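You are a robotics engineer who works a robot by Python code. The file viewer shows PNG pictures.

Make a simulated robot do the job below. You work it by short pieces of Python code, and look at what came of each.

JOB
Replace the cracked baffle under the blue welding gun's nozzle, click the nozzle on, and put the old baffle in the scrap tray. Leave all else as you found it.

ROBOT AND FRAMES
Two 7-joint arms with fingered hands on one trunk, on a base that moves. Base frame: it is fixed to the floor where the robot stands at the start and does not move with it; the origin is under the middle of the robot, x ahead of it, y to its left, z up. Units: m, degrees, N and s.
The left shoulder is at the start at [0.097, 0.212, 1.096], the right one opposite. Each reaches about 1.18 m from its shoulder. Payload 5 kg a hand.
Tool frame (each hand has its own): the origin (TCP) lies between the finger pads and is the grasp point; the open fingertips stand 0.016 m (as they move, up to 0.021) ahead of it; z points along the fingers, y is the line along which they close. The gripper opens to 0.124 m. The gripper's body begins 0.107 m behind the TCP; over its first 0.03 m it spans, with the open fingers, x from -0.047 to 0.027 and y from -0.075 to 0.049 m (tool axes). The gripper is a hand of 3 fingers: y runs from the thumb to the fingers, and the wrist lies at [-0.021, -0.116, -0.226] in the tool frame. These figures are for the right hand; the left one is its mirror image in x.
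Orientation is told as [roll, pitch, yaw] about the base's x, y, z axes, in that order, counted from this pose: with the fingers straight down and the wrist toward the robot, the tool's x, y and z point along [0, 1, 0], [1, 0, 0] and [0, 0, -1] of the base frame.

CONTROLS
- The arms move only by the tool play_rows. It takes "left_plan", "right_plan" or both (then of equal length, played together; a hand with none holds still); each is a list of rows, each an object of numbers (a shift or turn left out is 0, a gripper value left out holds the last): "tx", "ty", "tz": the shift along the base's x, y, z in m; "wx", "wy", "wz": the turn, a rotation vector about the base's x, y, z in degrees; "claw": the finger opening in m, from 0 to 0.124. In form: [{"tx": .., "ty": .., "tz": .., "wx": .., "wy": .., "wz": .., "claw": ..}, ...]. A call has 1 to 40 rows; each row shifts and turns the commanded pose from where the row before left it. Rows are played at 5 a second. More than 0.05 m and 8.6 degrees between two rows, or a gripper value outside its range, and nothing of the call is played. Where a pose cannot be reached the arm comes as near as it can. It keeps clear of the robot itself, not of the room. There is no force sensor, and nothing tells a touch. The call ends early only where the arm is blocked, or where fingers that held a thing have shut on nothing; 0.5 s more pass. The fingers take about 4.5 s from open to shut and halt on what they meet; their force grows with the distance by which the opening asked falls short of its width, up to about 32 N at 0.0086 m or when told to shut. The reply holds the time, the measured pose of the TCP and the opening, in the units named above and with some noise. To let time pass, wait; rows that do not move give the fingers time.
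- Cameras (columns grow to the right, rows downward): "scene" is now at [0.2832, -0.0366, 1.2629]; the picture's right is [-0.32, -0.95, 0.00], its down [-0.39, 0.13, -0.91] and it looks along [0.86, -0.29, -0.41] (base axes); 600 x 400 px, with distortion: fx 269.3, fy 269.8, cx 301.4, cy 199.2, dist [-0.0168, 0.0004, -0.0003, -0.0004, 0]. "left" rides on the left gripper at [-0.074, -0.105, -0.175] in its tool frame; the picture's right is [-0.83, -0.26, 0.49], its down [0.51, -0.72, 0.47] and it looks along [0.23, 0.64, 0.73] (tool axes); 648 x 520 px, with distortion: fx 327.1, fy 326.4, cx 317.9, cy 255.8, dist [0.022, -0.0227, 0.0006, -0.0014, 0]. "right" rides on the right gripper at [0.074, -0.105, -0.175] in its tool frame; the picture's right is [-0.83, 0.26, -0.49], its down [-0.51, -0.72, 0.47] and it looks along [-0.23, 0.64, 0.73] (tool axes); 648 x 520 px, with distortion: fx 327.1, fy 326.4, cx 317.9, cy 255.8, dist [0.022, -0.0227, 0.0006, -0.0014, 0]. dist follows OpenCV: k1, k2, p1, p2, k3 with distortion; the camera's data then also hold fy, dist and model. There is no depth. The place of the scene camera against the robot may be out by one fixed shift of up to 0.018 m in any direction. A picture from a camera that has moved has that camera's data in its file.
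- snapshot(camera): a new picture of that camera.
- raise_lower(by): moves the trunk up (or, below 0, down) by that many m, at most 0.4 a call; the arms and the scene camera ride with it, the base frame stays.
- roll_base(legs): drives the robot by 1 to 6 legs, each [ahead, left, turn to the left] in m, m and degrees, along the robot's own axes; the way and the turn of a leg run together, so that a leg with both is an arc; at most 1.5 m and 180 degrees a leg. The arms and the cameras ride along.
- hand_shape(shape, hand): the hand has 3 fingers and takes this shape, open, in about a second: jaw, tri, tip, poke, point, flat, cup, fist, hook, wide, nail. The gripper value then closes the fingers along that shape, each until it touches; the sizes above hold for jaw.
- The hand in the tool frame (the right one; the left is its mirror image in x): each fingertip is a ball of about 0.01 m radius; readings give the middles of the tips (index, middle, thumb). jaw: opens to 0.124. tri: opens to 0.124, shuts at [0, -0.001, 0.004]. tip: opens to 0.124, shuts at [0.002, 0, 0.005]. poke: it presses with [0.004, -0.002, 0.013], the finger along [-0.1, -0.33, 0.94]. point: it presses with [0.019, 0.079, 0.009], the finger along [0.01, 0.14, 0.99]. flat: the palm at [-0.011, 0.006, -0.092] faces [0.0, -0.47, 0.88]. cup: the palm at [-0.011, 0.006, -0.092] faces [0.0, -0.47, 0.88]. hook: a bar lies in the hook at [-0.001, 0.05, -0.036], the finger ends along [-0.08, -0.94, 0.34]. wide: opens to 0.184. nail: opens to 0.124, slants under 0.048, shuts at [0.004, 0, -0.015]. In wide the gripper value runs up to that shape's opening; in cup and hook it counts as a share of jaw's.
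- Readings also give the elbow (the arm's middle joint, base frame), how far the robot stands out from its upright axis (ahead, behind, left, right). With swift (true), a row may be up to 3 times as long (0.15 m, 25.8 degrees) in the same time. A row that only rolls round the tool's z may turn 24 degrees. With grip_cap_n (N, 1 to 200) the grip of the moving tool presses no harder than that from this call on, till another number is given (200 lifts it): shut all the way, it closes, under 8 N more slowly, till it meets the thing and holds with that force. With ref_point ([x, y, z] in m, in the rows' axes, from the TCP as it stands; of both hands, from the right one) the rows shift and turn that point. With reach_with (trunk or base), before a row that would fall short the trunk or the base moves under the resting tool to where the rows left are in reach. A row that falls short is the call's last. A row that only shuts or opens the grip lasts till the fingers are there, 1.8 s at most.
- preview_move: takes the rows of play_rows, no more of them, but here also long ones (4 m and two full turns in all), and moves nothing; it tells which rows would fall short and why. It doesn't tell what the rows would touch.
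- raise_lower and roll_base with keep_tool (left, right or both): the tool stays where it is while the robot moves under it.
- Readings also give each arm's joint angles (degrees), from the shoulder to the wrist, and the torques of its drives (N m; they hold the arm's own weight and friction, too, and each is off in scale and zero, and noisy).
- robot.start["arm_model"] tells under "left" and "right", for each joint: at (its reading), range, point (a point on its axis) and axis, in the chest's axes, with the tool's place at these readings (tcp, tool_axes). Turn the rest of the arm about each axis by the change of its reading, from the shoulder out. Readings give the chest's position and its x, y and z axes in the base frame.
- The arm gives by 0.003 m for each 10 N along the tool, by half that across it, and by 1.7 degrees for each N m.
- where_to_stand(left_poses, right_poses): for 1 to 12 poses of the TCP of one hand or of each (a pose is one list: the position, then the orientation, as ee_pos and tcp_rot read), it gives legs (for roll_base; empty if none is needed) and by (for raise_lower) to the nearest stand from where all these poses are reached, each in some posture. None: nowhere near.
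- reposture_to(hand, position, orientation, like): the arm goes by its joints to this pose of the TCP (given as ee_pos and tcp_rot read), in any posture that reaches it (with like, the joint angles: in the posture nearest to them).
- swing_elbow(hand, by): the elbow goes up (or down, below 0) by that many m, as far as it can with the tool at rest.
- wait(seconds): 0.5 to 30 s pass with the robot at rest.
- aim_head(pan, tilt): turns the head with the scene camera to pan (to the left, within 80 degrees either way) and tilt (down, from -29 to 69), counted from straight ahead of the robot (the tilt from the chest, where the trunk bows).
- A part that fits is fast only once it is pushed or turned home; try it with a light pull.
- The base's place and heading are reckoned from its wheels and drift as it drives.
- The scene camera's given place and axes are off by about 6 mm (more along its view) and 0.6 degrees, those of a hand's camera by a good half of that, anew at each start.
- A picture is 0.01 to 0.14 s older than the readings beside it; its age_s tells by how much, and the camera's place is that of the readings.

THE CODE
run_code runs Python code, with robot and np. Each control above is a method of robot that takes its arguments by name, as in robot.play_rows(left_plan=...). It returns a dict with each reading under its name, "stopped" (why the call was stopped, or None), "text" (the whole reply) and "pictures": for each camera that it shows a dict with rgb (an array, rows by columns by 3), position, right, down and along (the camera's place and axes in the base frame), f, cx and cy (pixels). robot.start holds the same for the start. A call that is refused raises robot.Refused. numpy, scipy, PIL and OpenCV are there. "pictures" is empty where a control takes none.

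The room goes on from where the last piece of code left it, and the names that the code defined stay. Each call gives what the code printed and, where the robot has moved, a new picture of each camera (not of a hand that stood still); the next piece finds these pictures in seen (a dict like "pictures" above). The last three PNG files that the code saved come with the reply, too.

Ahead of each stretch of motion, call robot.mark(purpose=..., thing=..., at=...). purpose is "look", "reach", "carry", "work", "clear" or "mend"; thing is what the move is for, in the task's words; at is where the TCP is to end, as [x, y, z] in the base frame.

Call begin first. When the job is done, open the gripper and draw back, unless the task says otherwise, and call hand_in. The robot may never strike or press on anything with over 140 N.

Request:
begin()

```text
The code runs in /workdir/runs/start0.
clock: 0.0
left_ee_pos: [0.7589, -0.0062, 1.1951]
left_tcp_rot: [0.0, 0.0, 0.0]
left_gripper_width: 0.1235
left_shape: jaw
left_fingertips: [[-0.0094, 0.0712, 0.0041], [0.0165, 0.0701, 0.0061], [-0.0004, -0.0716, 0.0018]]
left_joint angles: [128.6, 19.8, -51.7, 96.9, 58.0, -115.2, 58.8]
left_joint torques: [36.78, -0.14, 16.39, -2.43, -0.86, 0.97, 0.01]
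left_elbow: [0.5548, 0.3472, 1.1439]
right_ee_pos: [0.6104, -0.5658, 1.2292]
right_tcp_rot: [0.0, 0.0, 0.0]
right_gripper_width: 0.1238
right_shape: jaw
right_fingertips: [[0.0093, 0.071, 0.0049], [-0.0155, 0.0726, 0.0049], [-0.0005, -0.0718, 0.0018]]
right_joint angles: [44.7, 107.6, 20.1, 98.8, 104.2, -79.0, 14.7]
right_joint torques: [15.85, 30.2, 11.28, -3.2, -0.22, 1.36, 0.2]
right_elbow: [0.1058, -0.6653, 1.258]
trunk travel left (down, up): [-0.285, 0.279]
robot x, y, heading: [0.001, 0.0038, -0.2]
stands out: [0.854, 0.296, 0.437, 0.747]
chest position: [0.0806, 0.0006, 1.108]
chest axes: [[0.812, 0.0, -0.5836], [0.0, 1.0, 0.0], [0.5836, 0.0, 0.812]]
head pan, tilt: [-18.8, 24.4]
at 0 s; pictures: scene, right, left
```

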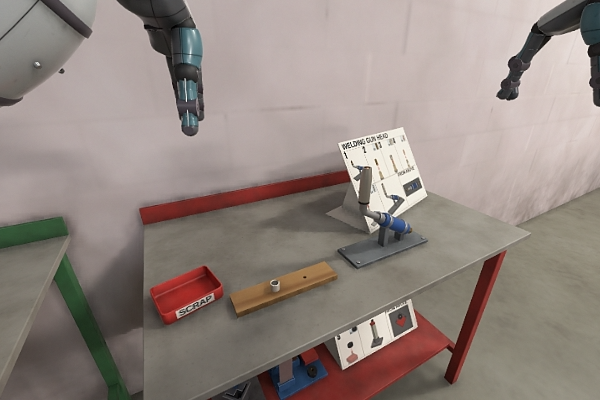

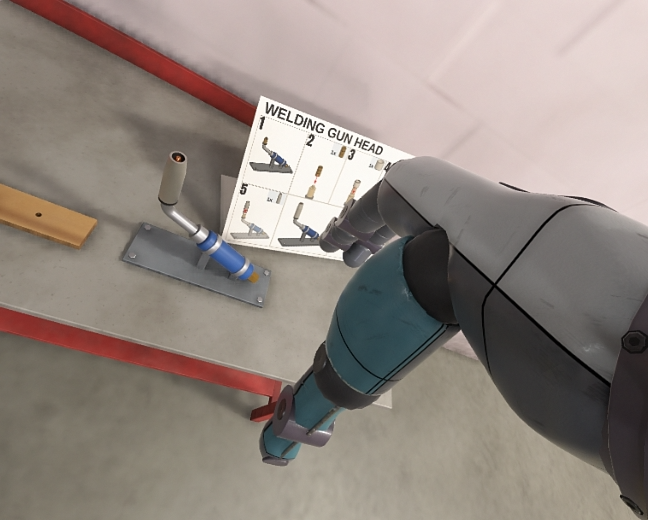

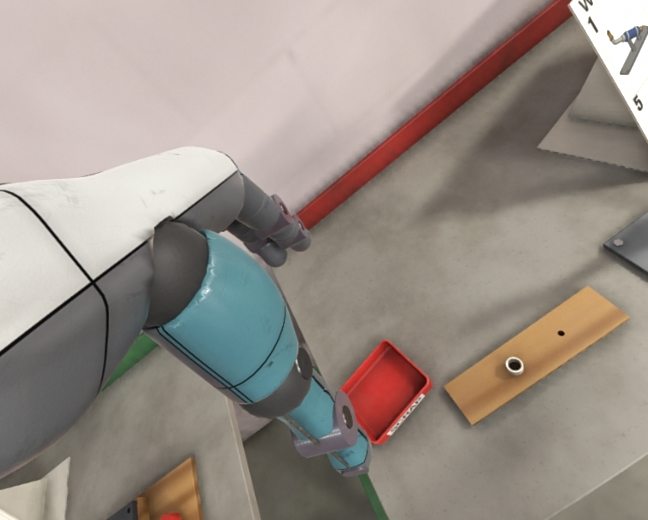

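```python
from PIL import Image
import cv2, json
S=robot.start
print({k:(v if k not in('pictures',) else None) for k,v in S.items()})
P0=S['pictures']
for k,p in P0.items():
    print(k,{a:b for a,b in p.items() if a!='rgb'})
def crop(p,box,scale,name):
    im=Image.fromarray(p['rgb'] if isinstance(p,dict) else p).crop(box)
    im=im.resize((im.width*scale,im.height*scale),Image.BICUBIC); im.save(name)
crop(P0['scene'],(310,115,450,275),7,'a.png')
crop(P0['right'],(210,85,420,275),6,'b.png')
crop(P0['right'],(110,135,290,315),6,'c.png')
```

```text
{'stopped': None, 'text': 'clock: 0.0\nleft_ee_pos: [0.7589, -0.0062, 1.1951]\nleft_tcp_rot: [0.0, 0.0, 0.0]\nleft_gripper_width: 0.1235\nleft_shape: jaw\nleft_fingertips: [[-0.0094, 0.0712, 0.0041], [0.0165, 0.0701, 0.0061], [-0.0004, -0.0716, 0.0018]]\nleft_joint angles: [128.6, 19.8, -51.7, 96.9, 58.0, -115.2, 58.8]\nleft_joint torques: [36.78, -0.14, 16.39, -2.43, -0.86, 0.97, 0.01]\nleft_elbow: [0.5548, 0.3472, 1.1439]\nright_ee_pos: [0.6104, -0.5658, 1.2292]\nright_tcp_rot: [0.0, 0.0, 0.0]\nright_gripper_width: 0.1238\nright_shape: jaw\nright_fingertips: [[0.0093, 0.071, 0.0049], [-0.0155, 0.0726, 0.0049], [-0.0005, -0.0718, 0.0018]]\nright_joint angles: [44.7, 107.6, 20.1, 98.8, 104.2, -79.0, 14.7]\nright_joint torques: [15.85, 30.2, 11.28, -3.2, -0.22, 1.36, 0.2]\nright_elbow: [0.1058, -0.6653, 1.258]\ntrunk travel left (down, up): [-0.285, 0.279]\nrobot x, y, heading: [0.001, 0.0038, -0.2]\nstands out: [0.854, 0.296, 0.437, 0.747]\nchest position: [0.0806, 0.0006, 1.108]\nchest axes: [[0.812, 0.0, -0.5836], [0.0, 1.0, 0.0], [0.5836, 0.0, 0.812]]\nhead pan, tilt: [-18.8, 24.4]', 'clock': 0.0, 'left_ee_pos': [0.7589, -0.0062, 1.1951], 'left_tcp_rot': [0.0, 0.0, 0.0], 'left_gripper_width': 0.1235, 'left_shape': 'jaw', 'left_fingertips':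 [[-0.0094, 0.0712, 0.0041], [0.0165, 0.0701, 0.0061], [-0.0004, -0.0716, 0.0018]], 'left_joint angles': [128.6, 19.8, -51.7, 96.9, 58.0, -115.2, 58.8], 'left_joint torques': [36.78, -0.14, 16.39, -2.43, -0.86, 0.97, 0.01], 'left_elbow': [0.5548, 0.3472, 1.1439], 'right_ee_pos': [0.6104, -0.5658, 1.2292], 'right_tcp_rot': [0.0, 0.0, 0.0], 'right_gripper_width': 0.1238, 'right_shape': 'jaw', 'right_fingertips': [[0.0093, 0.071, 0.0049], [-0.0155, 0.0726, 0.0049], [-0.0005, -0.0718, 0.0018]], 'right_joint angles': [44.7, 107.6, 20.1, 98.8, 104.2, -79.0, 14.7], 'right_joint torques': [15.85, 30.2, 11.28, -3.2, -0.22, 1.36, 0.2], 'right_elbow': [0.1058, -0.6653, 1.258], 'trunk travel left (down, up)': [-0.285, 0.279], 'robot x, y, heading': [0.001, 0.0038, -0.2], 'stands out': [0.854, 0.296, 0.437, 0.747], 'chest position': [0.0806, 0.0006, 1.108], 'chest axes': [[0.812, 0.0, -0.5836], [0.0, 1.0, 0.0], [0.5836, 0.0, 0.812]], 'head pan, tilt': [-18.8, 24.4], 'pictures': None, 'arm_model': {'left': {'at': [128.56, 19.81, -51.69, 96.91, 57.96, -115.17, 58.76], 'range': [[-66.0, 170.0], [-23.0, 147.0], [-147.0, 147.0], [2.0, 144.0], [-164.0, 164.0], [-115.0, 115.0], [-172.0, 172.0]], 'point': [[0.02, 0.1279, 0.0], [0.02, 0.2117, 0.0], [0.1256, 0.2604, 0.0842], [0.3655, 0.3473, 0.3039], [0.3534, 0.2469, 0.4089], [0.2736, 0.0146, 0.5817], [0.3261, 0.0146, 0.5653]], 'axis': [[0.0, -1.0, 0.0], [-0.6233, 0.0, 0.782], [-0.7357, -0.3388, -0.5865], [0.6533, -0.5833, -0.4826], [0.2657, 0.7736, -0.5752], [-0.2543, -0.5193, -0.8159], [-0.9546, -0.0003, 0.2978]], 'slides': [False, False, False, False, False, False, False], 'tcp': [0.4992, -0.0067, 0.466], 'tool_axes': [[-0.0006, 1.0, -0.0007], [0.8123, 0.0009, 0.5832], [0.5832, -0.0003, -0.8123]]}, 'right': {'at': [44.75, 107.63, 20.11, 98.8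, 104.22, -79.03, 14.69], 'range': [[-66.0, 170.0], [-23.0, 147.0], [-147.0, 147.0], [2.0, 144.0], [-164.0, 164.0], [-115.0, 115.0], [-172.0, 172.0]], 'point': [[0.02, -0.128, 0.0], [0.02, -0.2117, 0.0], [-0.0106, -0.3485, 0.0309], [-0.0663, -0.6639, 0.135], [-0.006, -0.662, 0.2677], [0.1333, -0.5873, 0.523], [0.1858, -0.5873, 0.5067]], 'axis': [[0.0, -1.0, 0.0], [-0.7102, 0.0, -0.704], [-0.2132, -0.953, 0.2151], [-0.8742, 0.2844, 0.3936], [0.4638, 0.2488, 0.8503], [0.0752, -0.9674, 0.242], [0.9549, -0.0001, -0.297]], 'slides': [False, False, False, False, False, False, False], 'tcp': [0.359, -0.566, 0.4076], 'tool_axes': [[0.0002, 1.0, 0.0002], [0.8118, -0.0003, 0.5839], [0.5839, 0.0001, -0.8118]]}}}
scene {'position': array([ 0.2832, -0.0366,  1.2629]), 'right': array([-0.3216, -0.9469,  0.    ]), 'down': array([-0.3908,  0.1327, -0.9108]), 'along': array([ 0.8625, -0.2929, -0.4127]), 'f': 269.3, 'cx': 301.4, 'cy': 199.2, 'fy': 269.8, 'dist': array([-0.0168,  0.0004, -0.0003, -0.0004,  0.    ]), 'model': 'radial', 'age_s': 0.037}
right {'position': array([ 0.5051, -0.4941,  1.4031]), 'right': array([ 0.2614, -0.8303,  0.4922]), 'down': array([-0.7217, -0.5067, -0.4716]), 'along': array([ 0.6409, -0.2319, -0.7317]), 'f': 327.1, 'cx': 317.9, 'cy': 255.8, 'fy': 326.4, 'dist': array([ 0.022 , -0.0227,  0.0006, -0.0014,  0.    ]), 'model': 'radial', 'age_s': 0.031}
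left {'position': array([ 0.6538, -0.0793,  1.3689]), 'right': array([-0.2604, -0.8309, -0.4917]), 'down': array([-0.7217,  0.5058, -0.4723]), 'along': array([ 0.6413,  0.2319, -0.7314]), 'f': 327.1, 'cx': 317.9, 'cy': 255.8, 'fy': 326.4, 'dist': array([ 0.022 , -0.0227,  0.0006, -0.0014,  0.    ]), 'model': 'radial', 'age_s': 0.039}
at 0 s; pictures: a.png, b.png, c.png
```

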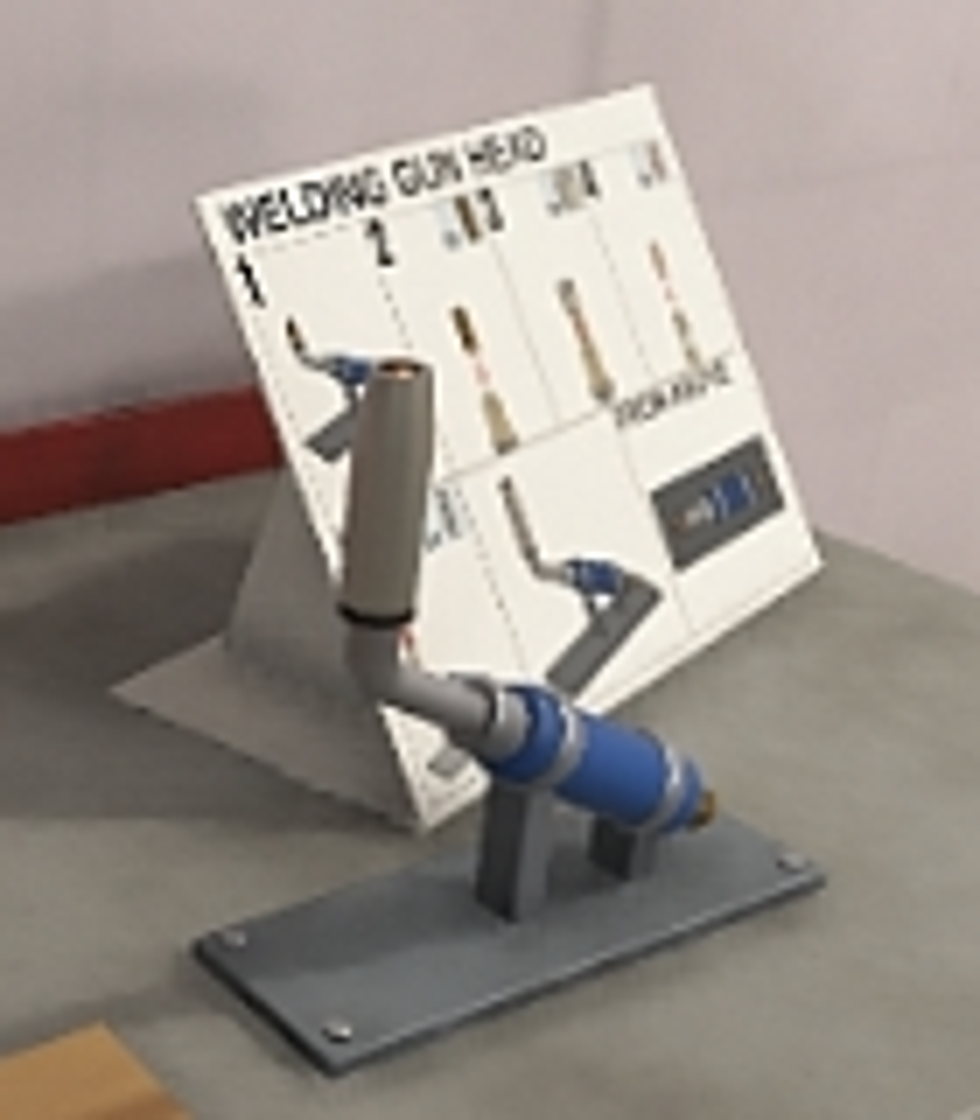

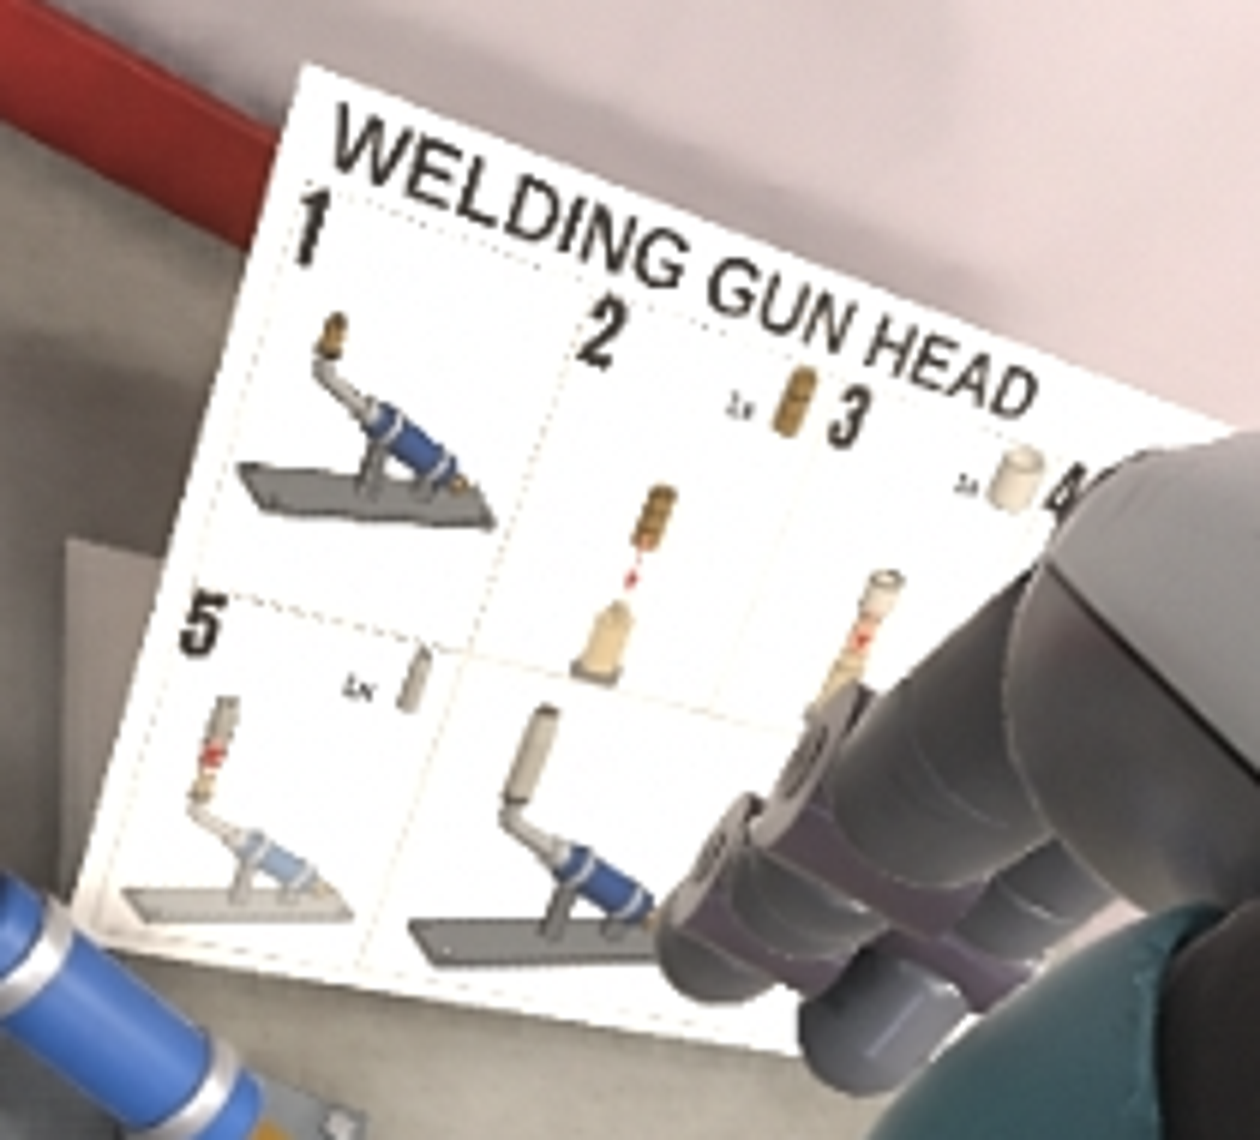

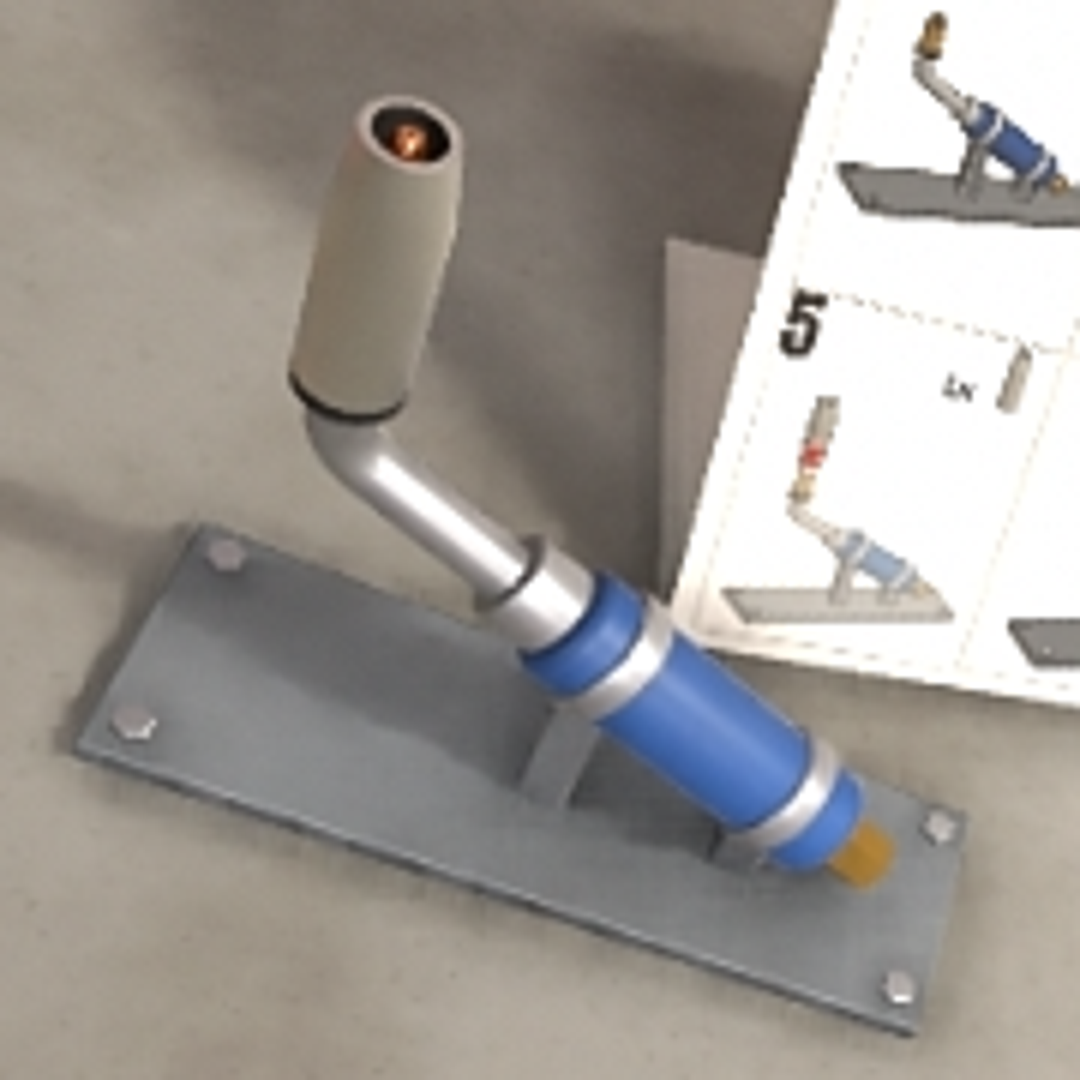

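```python
def snap(cam,n=1):
    ps=[robot.snapshot(camera=cam)['pictures'][cam] for i in range(n)]
    p=dict(ps[-1]); p['rgb']=np.clip(np.mean([q['rgb'].astype(float) for q in ps],0)+0.5,0,255).astype(np.uint8)
    for k in ('position','right','down','along'): p[k]=np.mean([q[k] for q in ps],0)
    return p
def ray(p,u,v):
    K=np.array([[p['f'],0,p['cx']],[0,p['fy'],p['cy']],[0,0,1]])
    x,y=cv2.undistortPoints(np.array([[[u,v]]],float),K,np.array(p['dist'],float))[0,0]
    d=x*np.array(p['right'])+y*np.array(p['down'])+np.array(p['along'])
    return np.array(p['position'],float),d/np.linalg.norm(d)
def proj(p,X):
    X=np.atleast_2d(np.array(X,float))-p['position']
    C=np.stack([X@p['right'],X@p['down'],X@p['along']],1)
    K=np.array([[p['f'],0,p['cx']],[0,p['fy'],p['cy']],[0,0,1]])
    return cv2.projectPoints(C,np.zeros(3),np.zeros(3),K,np.array(p['dist'],float))[0][:,0]
def tri(*obs):
    A=np.zeros((3,3));b=np.zeros(3);R=[ray(*o) for o in obs]
    for o,d in R:
        M=np.eye(3)-np.outer(d,d);A+=M;b+=M@o
    X=np.linalg.solve(A,b)
    return X,[round(float(np.linalg.norm(np.cross(X-o,d))),4) for o,d in R]
def onz(p,u,v,z):
    o,d=ray(p,u,v);return o+d*(z-o[2])/d[2]
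np.set_printoptions(precision=4,suppress=True)
A={c:snap(c,8) for c in('scene','left','right')}
def crop(p,box,scale,name,grid=10):
    from PIL import ImageDraw
    im=Image.fromarray(p['rgb'] if isinstance(p,dict) else p).crop(box)
    im=im.resize((im.width*scale,im.height*scale),Image.BICUBIC)
    if grid:
        d=ImageDraw.Draw(im)
        for u in range((box[0]//grid+1)*grid,box[2],grid):
            x=(u-box[0]+0.5)*scale; d.line([(x,0),(x,8)],fill=(255,255,0)); d.text((x-8,10),str(u),fill=(255,255,0))
        for v in range((box[1]//grid+1)*grid,box[3],grid):
            y=(v-box[1]+0.5)*scale; d.line([(0,y),(8,y)],fill=(255,255,0)); d.text((10,y-5),str(v),fill=(255,255,0))
    im.save(name)
crop(A['scene'],(140,240,350,340),6,'a.png')
crop(A['left'],(430,270,648,440),6,'b.png')
crop(A['scene'],(325,120,445,275),8,'c.png')
```

```text
at 0 s; pictures: a.png, b.png, c.png
```

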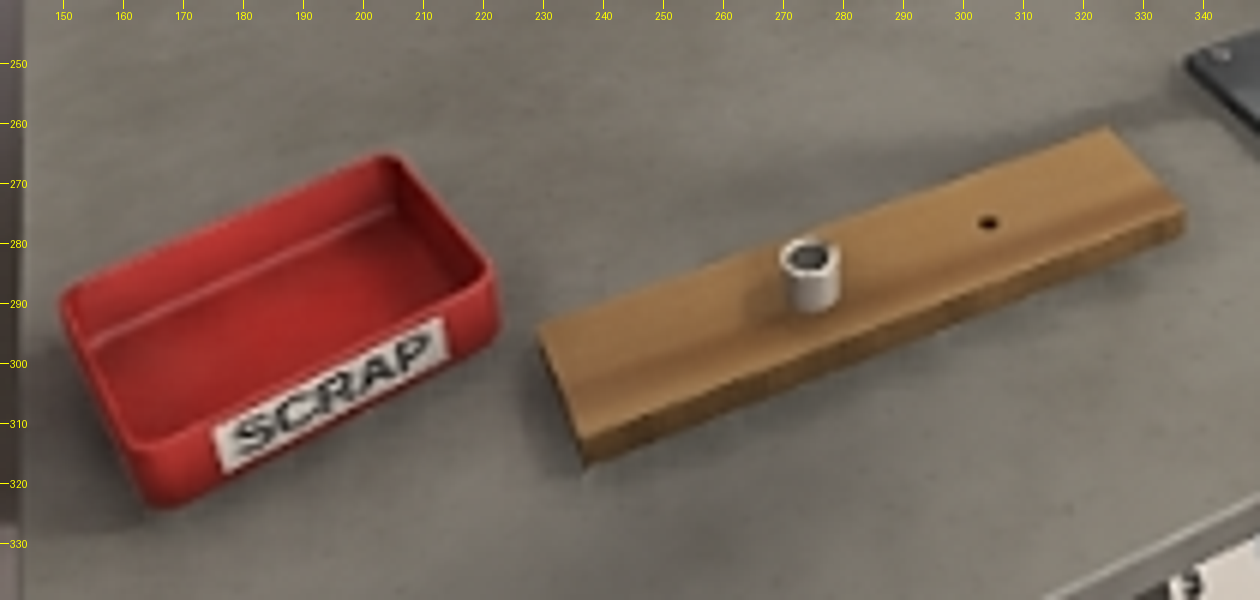

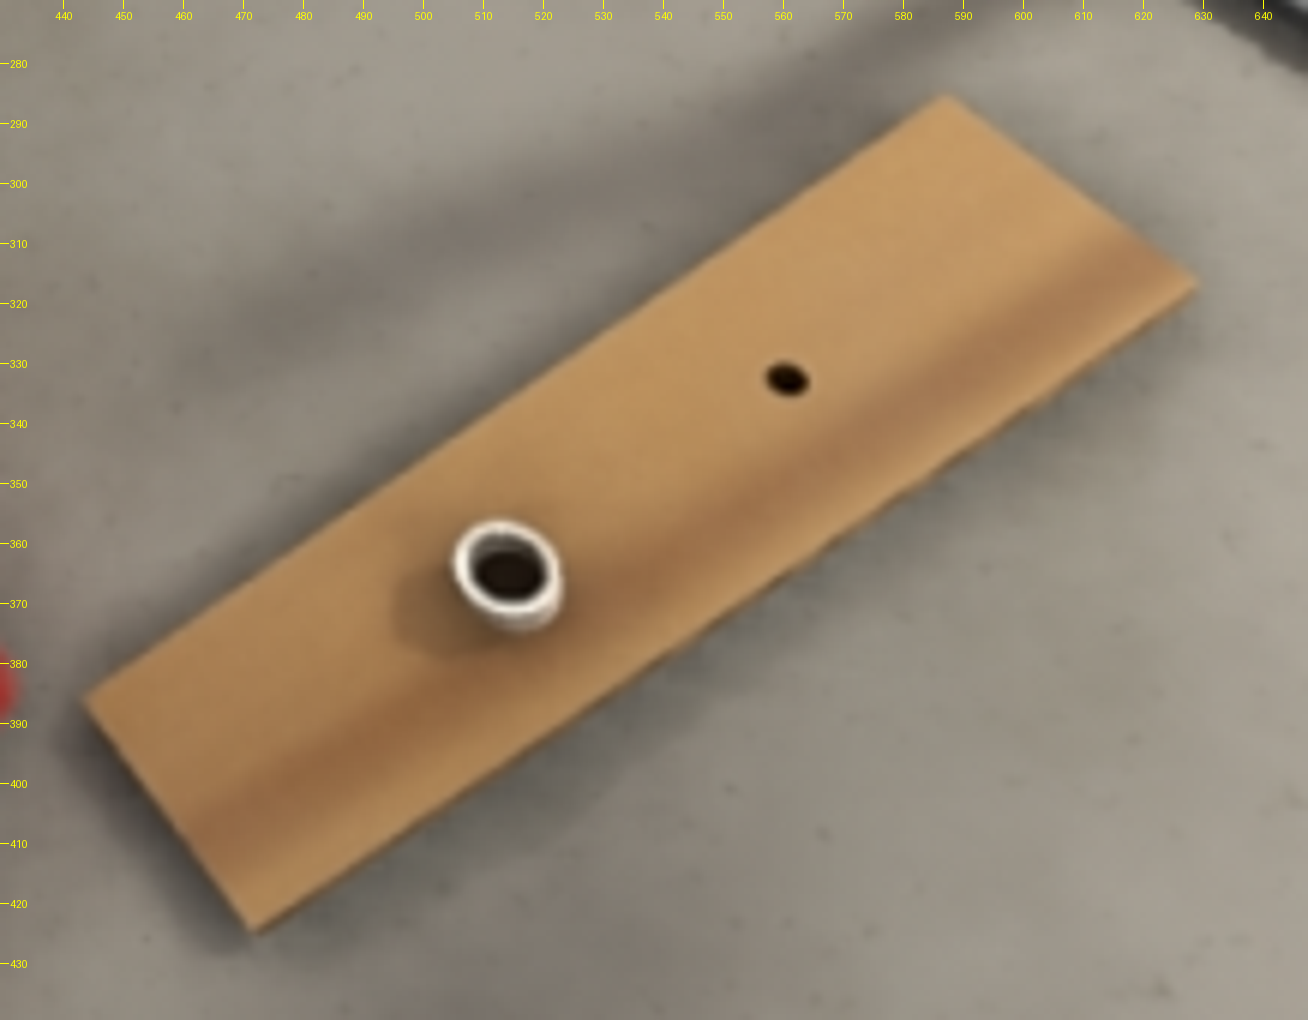

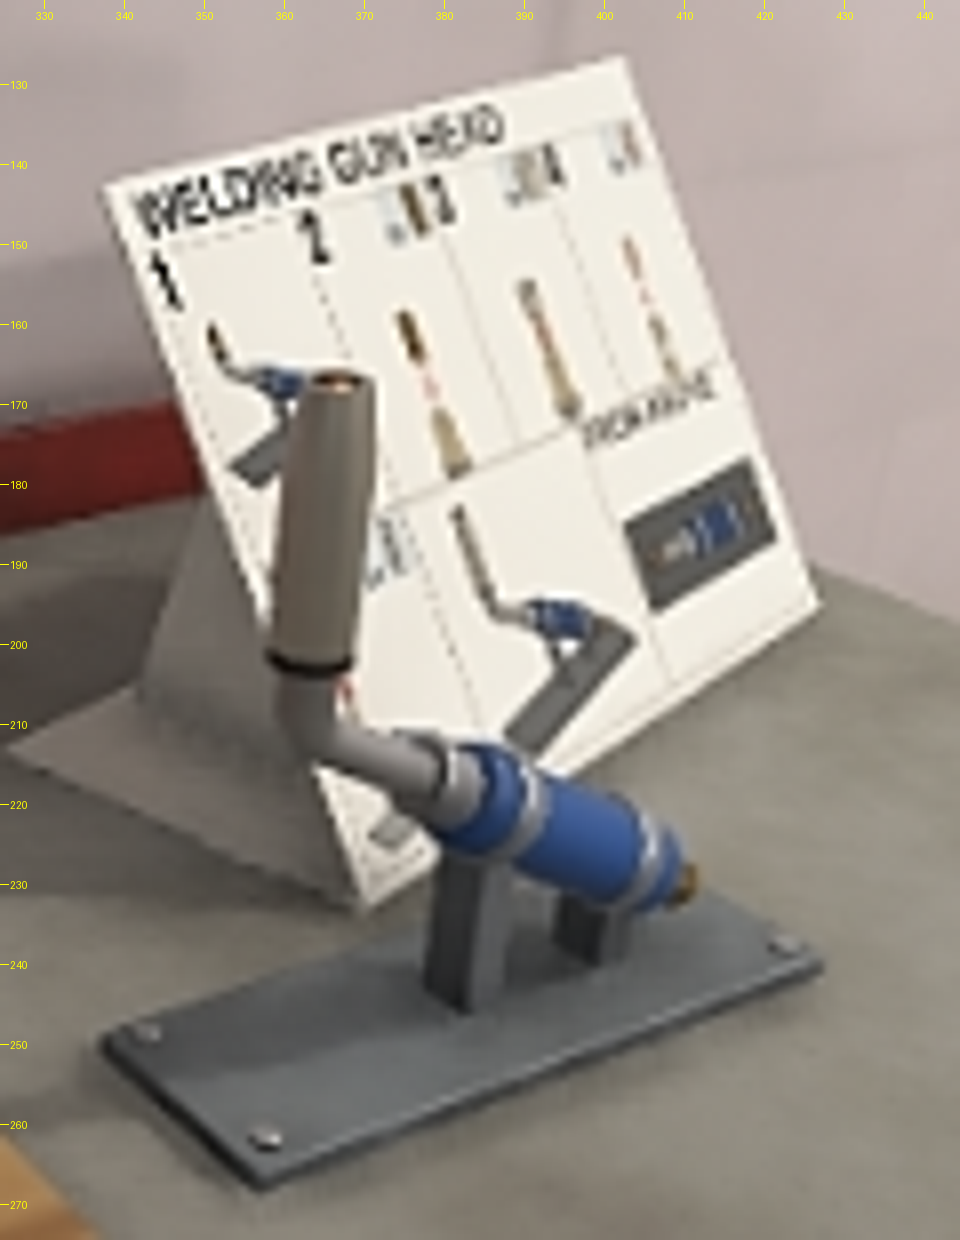

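```python
crop(A['right'],(0,140,200,290),6,'a.png')
crop(A['right'],(110,140,290,320),6,'b.png')
crop(A['left'],(520,0,648,290),4,'c.png')
```

```text
at 0 s; pictures: a.png, b.png, c.png
```

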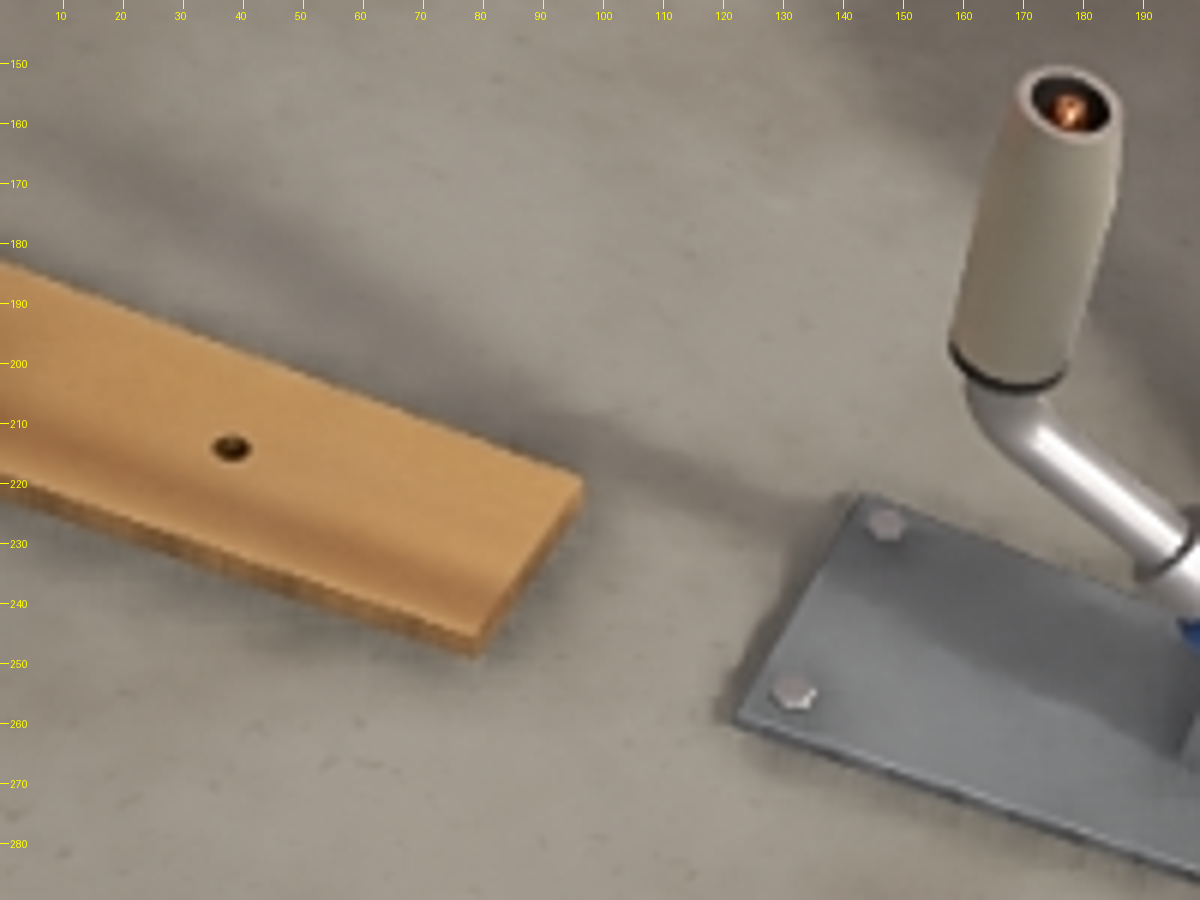

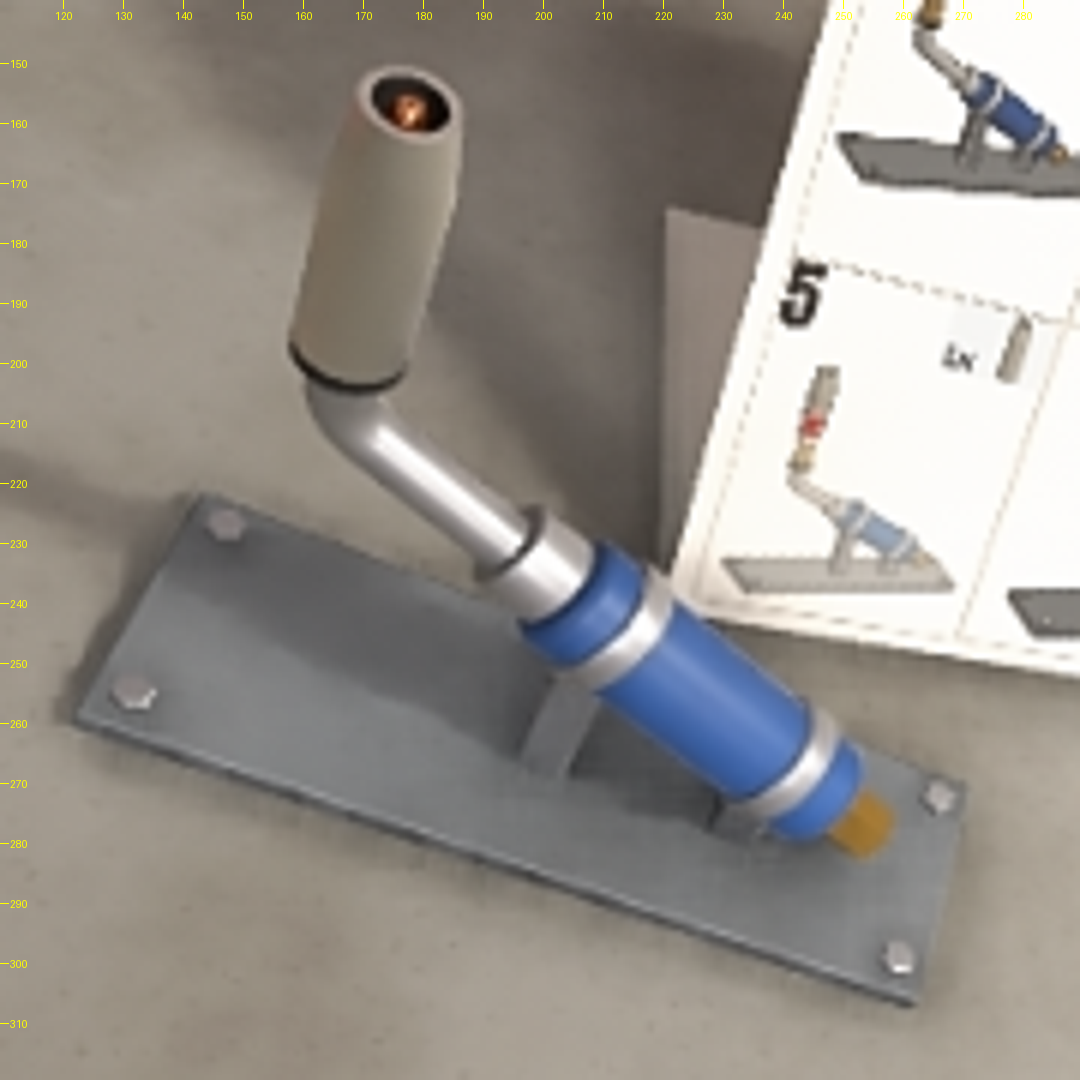

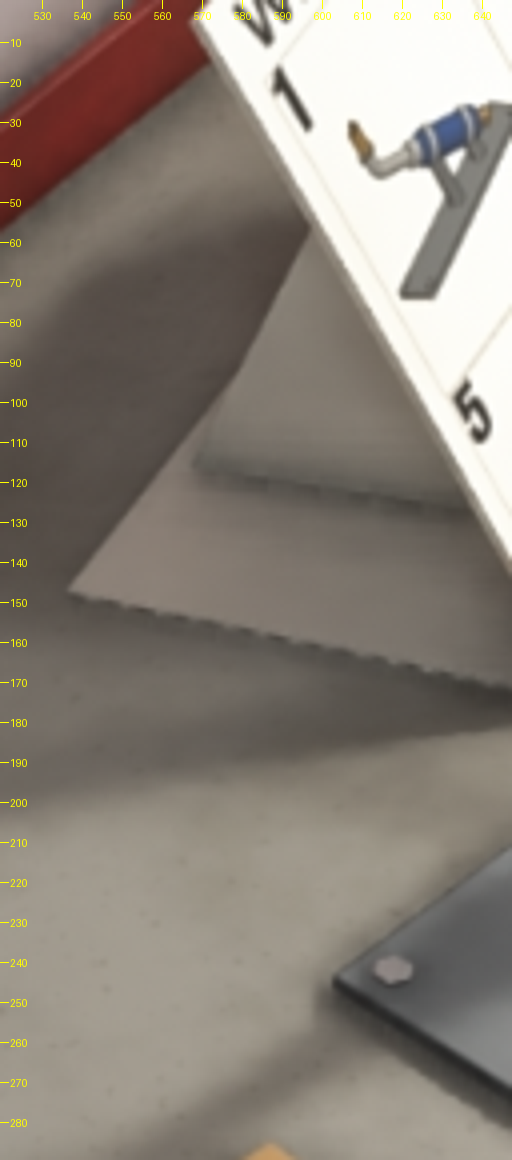

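```python
s,l,r=A['scene'],A['left'],A['right']
pts={
'hole':dict(s=(304.2,276.6),l=(560.7,332.7),r=(38.2,214.2)),
'bFR':dict(s=(324,260.5),l=(587,284.8),r=(96.7,219.3)),
'bNR':dict(s=(337,274),l=(629.5,316.7),r=(79,245.3)),
'bFL':dict(s=(229,294.3),l=(443.3,386)),
'bNL':dict(s=(236.8,312.5),l=(471.5,425)),
'boltFL':dict(s=(343,248.3),l=(617.7,241.9),r=(147.1,226.8)),
'boltNL':dict(s=(357.7,261.6),r=(131.6,254.8)),
'boltNR':dict(s=(422.6,237.2),r=(259.3,298.8)),
'baf':dict(s=(274.2,282.3),l=(513.8,364.2)),
'noz':dict(s=(366.8,167.2),r=(177.8,156.9)),
'ring':dict(s=(363.3,201.3),r=(167.4,198.8)),
'signbase':dict(s=(325,213),l=(536,147.5),r=(220.5,174)),
'signTL':dict(s=(337.6,142.7),r=(260.5,95.3)),
}
cams=dict(s=s,l=l,r=r)
for k,v in pts.items():
    print(k,*tri(*[(cams[c],*uv) for c,uv in v.items()]), tri(*[(cams[c],*v[c]) for c in 'lr']) if len(v)==3 else '')
```

```text
hole [ 0.7799 -0.2059  0.8161] [0.0064, 0.0054, 0.0012] (array([ 0.7829, -0.2019,  0.8106]), [0.0001, 0.0001])
bFR [ 0.8211 -0.2749  0.8183] [0.0075, 0.0062, 0.0018] (array([ 0.825 , -0.271 ,  0.8127]), [0.0006, 0.0006])
bNR [ 0.7626 -0.2853  0.817 ] [0.0074, 0.0057, 0.0024] (array([ 0.7658, -0.2816,  0.8125]), [0.0007, 0.0007])
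bFL [ 0.7814 -0.0262  0.8125] [0.0047, 0.0047] 
bNL [ 0.7209 -0.0366  0.814 ] [0.0051, 0.0051] 
boltFL [ 0.8552 -0.3465  0.8197] [0.0091, 0.0068, 0.0028] (array([ 0.8599, -0.3425,  0.8148]), [0.0005, 0.0005])
boltNL [ 0.7846 -0.3597  0.8244] [0.0049, 0.0049] 
boltNR [ 0.8196 -0.5946  0.8326] [0.0084, 0.0084] 
baf [ 0.7656 -0.1286  0.8312] [0.0052, 0.0052] 
noz [ 0.8154 -0.3806  1.0692] [0.0016, 0.0016] 
ring [ 0.8163 -0.381   0.9796] [0.0018, 0.0018] 
signbase [ 1.0833 -0.3873  0.8138] [0.0109, 0.0091, 0.0028] (array([ 1.0929, -0.3834,  0.8054]), [0.002, 0.002])
signTL [ 1.0262 -0.4058  1.0805] [0.0005, 0.0005]
at 0 s; pictures: none, as the robot has not moved
```

```python
from scipy.spatial.transform import Rotation as Rot
rs=[robot.snapshot(camera='right') for i in range(10)]
print(rs[0].keys())
for k in ('right_ee_pos','right_tcp_rot','right_fingertips','right_gripper_width','robot x, y, heading','right_joint torques','right_joint angles'):
    if k in rs[0]:
        a=np.array([q[k] for q in rs]);print(k,a.mean(0),a.std(0))
a=np.array([q['pictures']['right']['position'] for q in rs]);print(a.mean(0),a.std(0))
a=np.array([q['pictures']['right']['along'] for q in rs]);print(a.mean(0),a.std(0))
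print([q['clock'] for q in rs])
print(robot.preview_move(right_plan=[dict(tx=0.205,ty=0.186,tz=-0.1),dict(tz=-0.1),dict(tz=0.11),dict(tx=-0.07,ty=-0.26,tz=-0.03)])['text'])
for yaw in (-30,-45,-60):
    print(yaw,robot.preview_move(left_plan=[dict(tx=0.056,ty=-0.374,tz=-0.08,wz=yaw),dict(tz=-0.1),dict(tz=0.09),dict(tx=-0.05,ty=0.42,tz=-0.24),dict(ty=-0.168,tz=-0.035)])['text'])
```

```text
dict_keys(['stopped', 'text', 'taken', 'pictures'])
[ 0.5051 -0.4941  1.4031] [0. 0. 0.]
[ 0.6409 -0.2319 -0.7317] [0. 0. 0.]
Traceback (most recent call last):
  File "code5", line 10, in <module>
    print([q['clock'] for q in rs])
           ~^^^^^^^^^
KeyError: 'clock'
at 0 s; pictures: none, as the robot has not moved
```

```python
print(rs[0]['text'],rs[0]['taken'])
print(robot.preview_move(right_plan=[dict(tx=0.205,ty=0.186,tz=-0.1),dict(tz=-0.1),dict(tz=0.11),dict(tx=-0.07,ty=-0.26,tz=-0.03)]))
for yaw in (0,-30,-45,-60):
    print(yaw,robot.preview_move(left_plan=[dict(tx=0.056,ty=-0.374,tz=-0.08,wz=yaw),dict(tz=-0.1),dict(tz=0.09),dict(tx=-0.05,ty=0.42,tz=-0.24),dict(ty=-0.168,tz=-0.035)])['text'])
for uv in [(149,288),(205,264),(222,284),(162,315)]: print(onz(s,*uv,0.835))
for uv in [(385,339),(433,384),(378,446),(340,391)]: print(onz(l,*uv,0.83))
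crop(A['scene'],(480,0,600,120),8,'a.png')
crop(A['scene'],(120,0,240,150),7,'b.png')
```

```text
taken 
{'stopped': None, 'text': 'every row is in reach\nright fingertips at the last pose, as now bent (base frame): [[0.816, -0.631, 1.105], [0.817, -0.656, 1.104], [0.673, -0.64, 1.107]]', 'every row is in reach': '', 'right fingertips at the last pose, as now bent (base frame)': [[0.816, -0.631, 1.105], [0.817, -0.656, 1.104], [0.673, -0.64, 1.107]], 'pictures': {}}
0 every row is in reach
left fingertips at the last pose, as now bent (base frame): [[0.835, -0.138, 0.825], [0.835, -0.113, 0.824], [0.692, -0.129, 0.827]]
-30 every row is in reach
left fingertips at the last pose, as now bent (base frame): [[0.821, -0.172, 0.825], [0.834, -0.15, 0.824], [0.702, -0.093, 0.827]]
-45 every row is in reach
left fingertips at the last pose, as now bent (base frame): [[0.808, -0.185, 0.825], [0.826, -0.168, 0.824], [0.713, -0.078, 0.827]]
-60 every row is in reach
left fingertips at the last pose, as now bent (base frame): [[0.792, -0.195, 0.825], [0.814, -0.182, 0.824], [0.728, -0.066, 0.827]]
[0.8317 0.1374 0.835 ]
[0.8814 0.0169 0.835 ]
[ 0.7933 -0.0189  0.835 ]
[0.74   0.1003 0.835 ]
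[0.8826 0.0284 0.83  ]
[ 0.7863 -0.0109  0.83  ]
[0.7401 0.1041 0.83  ]
[0.8368 0.1366 0.83  ]
at 0 s; pictures: scene, a.png, b.png
```

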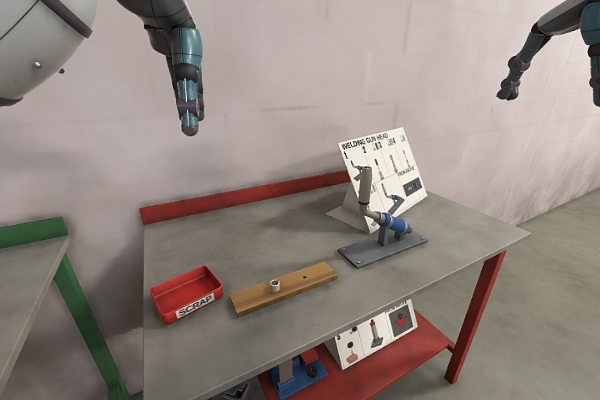

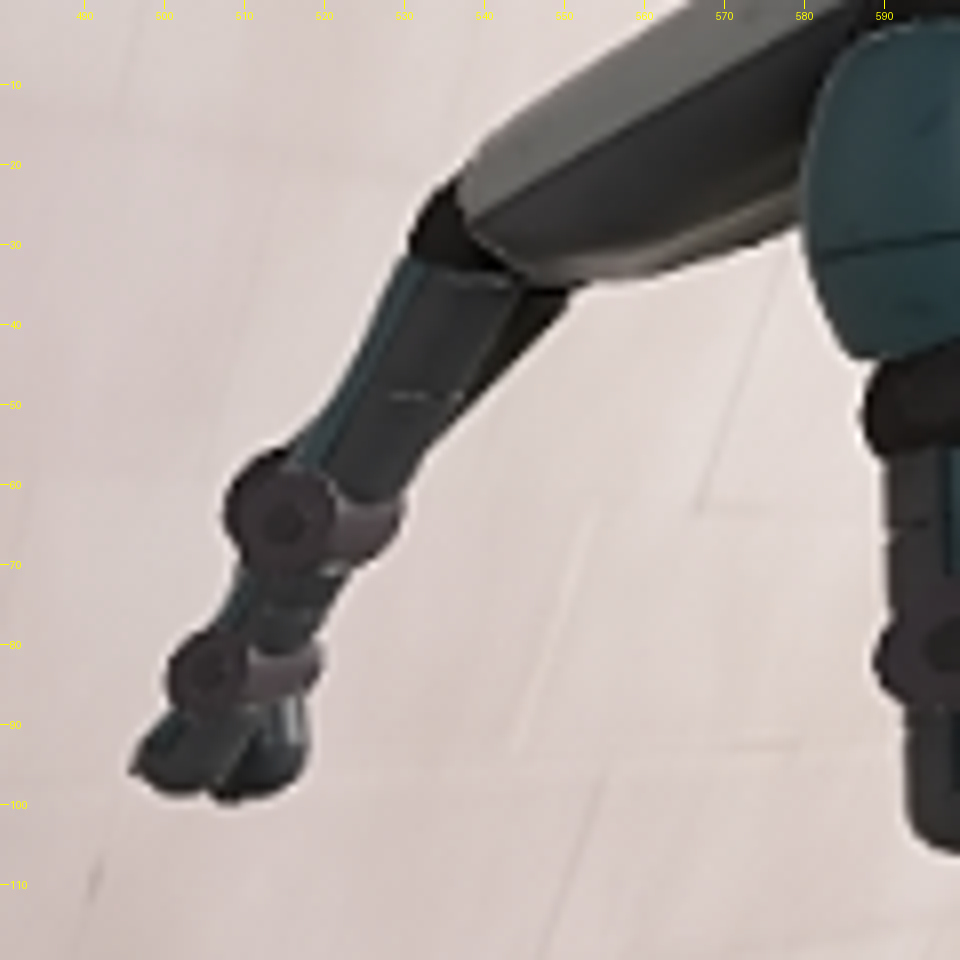

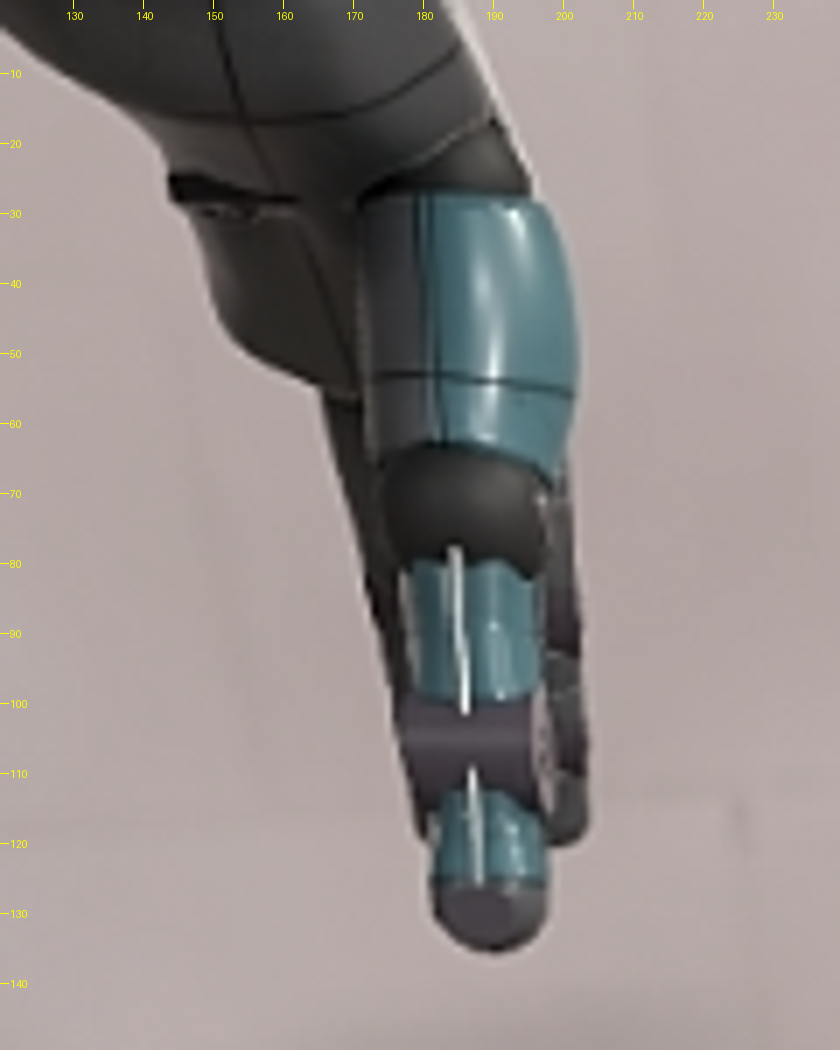

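```python
R0=np.array([[0,1,0],[1,0,0],[0,0,-1]],float).T
cmd={'right':dict(p=np.array(S['right_ee_pos']),R=Rot.identity(),w=0.124),'left':dict(p=np.array(S['left_ee_pos']),R=Rot.identity(),w=0.124)}
LOG=[]
def show(res,hands=('right','left')):
    print('t',res.get('clock'),'stopped',res['stopped'],'chest',res.get('chest position'),'base',res.get('robot x, y, heading'))
    for h in hands:
        print(h,res[h+'_ee_pos'],res[h+'_tcp_rot'],'w',res[h+'_gripper_width'],'cmd',cmd[h]['p'])
        print('   tips',res[h+'_fingertips']);print('   q',res[h+'_joint angles'],'tau',res[h+'_joint torques'])
def ease(t): return 0.5-0.5*np.cos(np.pi*t)
def plan(h,p=None,rpy=None,w=None,n=8,via=None,lin=False,wspan=(0,1)):
    c=cmd[h];p0=c['p'];p1=p0 if p is None else np.array(p,float)
    Ra=c['R'];Rb=Ra if rpy is None else Rot.from_euler('xyz',rpy,degrees=True)
    rv=(Rb*Ra.inv()).as_rotvec(degrees=True)
    ctrl=[p0]+[np.array(v,float) for v in (via or [])]+[p1]
    def bez(t):
        q=list(ctrl)
        while len(q)>1:q=[a*(1-t)+b*t for a,b in zip(q,q[1:])]
        return q[0]
    ts=np.linspace(0,1,n+1);ss=ts if lin else ease(ts);rows=[]
    for i in range(n):
        d=bez(ss[i+1])-bez(ss[i]);dr=rv*(ss[i+1]-ss[i])
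        row=dict(tx=d[0],ty=d[1],tz=d[2],wx=dr[0],wy=dr[1],wz=dr[2])
        if w is not None:
            f=np.clip((ts[i+1]-wspan[0])/(wspan[1]-wspan[0]),0,1)
            if f>0: row['claw']=c['w']+(w-c['w'])*f
        rows.append({k:float(v) for k,v in row.items()})
    return rows,dict(p=p1.copy(),R=Rb,w=c['w'] if w is None else w)
def go(h,p=None,rpy=None,w=None,n=8,via=None,lin=False,wspan=(0,1),quiet=False,**kw):
    rows,new=plan(h,p,rpy,w,n,via,lin,wspan)
    res=robot.play_rows(**{h+'_plan':rows},**kw);cmd[h]=new;LOG.append(res)
    if not quiet or res['stopped']: show(res,(h,))
    if res['stopped']: print(res['text'])
    return res
robot.mark(purpose='reach',thing='nozzle',at=[0.815,-0.38,1.03])
res=robot.hand_shape(shape='tri',hand='right');show(res,('right',))
res=go('right',[0.812,-0.383,1.125],w=0.07,n=11,via=[[0.79,-0.40,1.2]])
print(res['text'])
B={c:snap(c,6) for c in('scene','right')}
print({a:b for a,b in B['right'].items() if a!='rgb'})
crop(B['right'],(200,230,440,480),5,'a.png')
crop(B['scene'],(310,60,450,230),6,'b.png')
```

```text
t 0.9 stopped None chest [0.0806, 0.0006, 1.108] base [0.001, 0.0038, -0.2]
right [0.6104, -0.5658, 1.2292] [0.0, 0.0, 0.0] w 0.1227 cmd [ 0.6104 -0.5658  1.2292]
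   tips [[0.0128, 0.0718, 0.0036], [-0.013, 0.072, 0.0053], [-0.0005, -0.0718, 0.0018]]
   q [44.7, 107.6, 20.1, 98.8, 104.2, -79.0, 14.7] tau [15.77, 29.88, 11.14, -2.97, -0.19, 1.35, 0.23]
t 3.6 stopped None chest [0.0807, 0.0006, 1.108] base [0.001, 0.0038, -0.2]
right [0.8112, -0.3847, 1.1241] [0.0, 0.0, 0.0] w 0.068 cmd [ 0.812 -0.383  1.125]
   tips [[0.0123, 0.044, 0.0055], [-0.0132, 0.0443, 0.0053], [0.0008, -0.0443, 0.003]]
   q [8.1, 132.3, 30.4, 94.2, 108.4, -50.3, 30.8] tau [31.86, 18.18, 10.63, -6.82, -0.42, 1.28, 0.3]
clock: 3.6
left_ee_pos: [0.7589, -0.0062, 1.1952]
left_tcp_rot: [0.0, 0.0, 0.0]
left_gripper_width: 0.1235
left_shape: jaw
left_fingertips: [[-0.0094, 0.0712, 0.0041], [0.0165, 0.0701, 0.0061], [-0.0004, -0.0716, 0.0018]]
left_joint angles: [128.6, 19.8, -51.7, 96.9, 58.0, -115.2, 58.8]
left_joint torques: [36.79, -0.27, 16.53, -2.44, -0.83, 0.86, 0.01]
left_elbow: [0.5548, 0.3472, 1.1439]
right_ee_pos: [0.8112, -0.3847, 1.1241]
right_tcp_rot: [0.0, 0.0, 0.0]
right_gripper_width: 0.068
right_shape: tri
right_fingertips: [[0.0123, 0.044, 0.0055], [-0.0132, 0.0443, 0.0053], [0.0008, -0.0443, 0.003]]
right_joint angles: [8.1, 132.3, 30.4, 94.2, 108.4, -50.3, 30.8]
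right_joint torques: [31.86, 18.18, 10.63, -6.82, -0.42, 1.28, 0.3]
right_elbow: [0.2797, -0.5533, 1.3791]
right joints allow a turn about the tool's z of: [110.0, -130.0]
trunk travel left (down, up): [-0.285, 0.279]
robot x, y, heading: [0.001, 0.0038, -0.2]
stands out: [0.899, 0.296, 0.437, 0.648]
chest position: [0.0807, 0.0006, 1.108]
chest axes: [[0.812, 0.0, -0.5836], [0.0, 1.0, 0.0], [0.5836, 0.0, 0.812]]
head pan, tilt: [-18.8, 24.4]
{'position': array([ 0.7065, -0.3103,  1.2997]), 'right': array([ 0.2605, -0.8311,  0.4912]), 'down': array([-0.7229, -0.5052, -0.4713]), 'along': array([ 0.6399, -0.2323, -0.7325]), 'f': 327.1, 'cx': 317.9, 'cy': 255.8, 'fy': 326.4, 'dist': array([ 0.022 , -0.0227,  0.0006, -0.0014,  0.    ]), 'model': 'radial', 'age_s': 0.039}
at 4 s; pictures: scene, right, a.png, b.png
```

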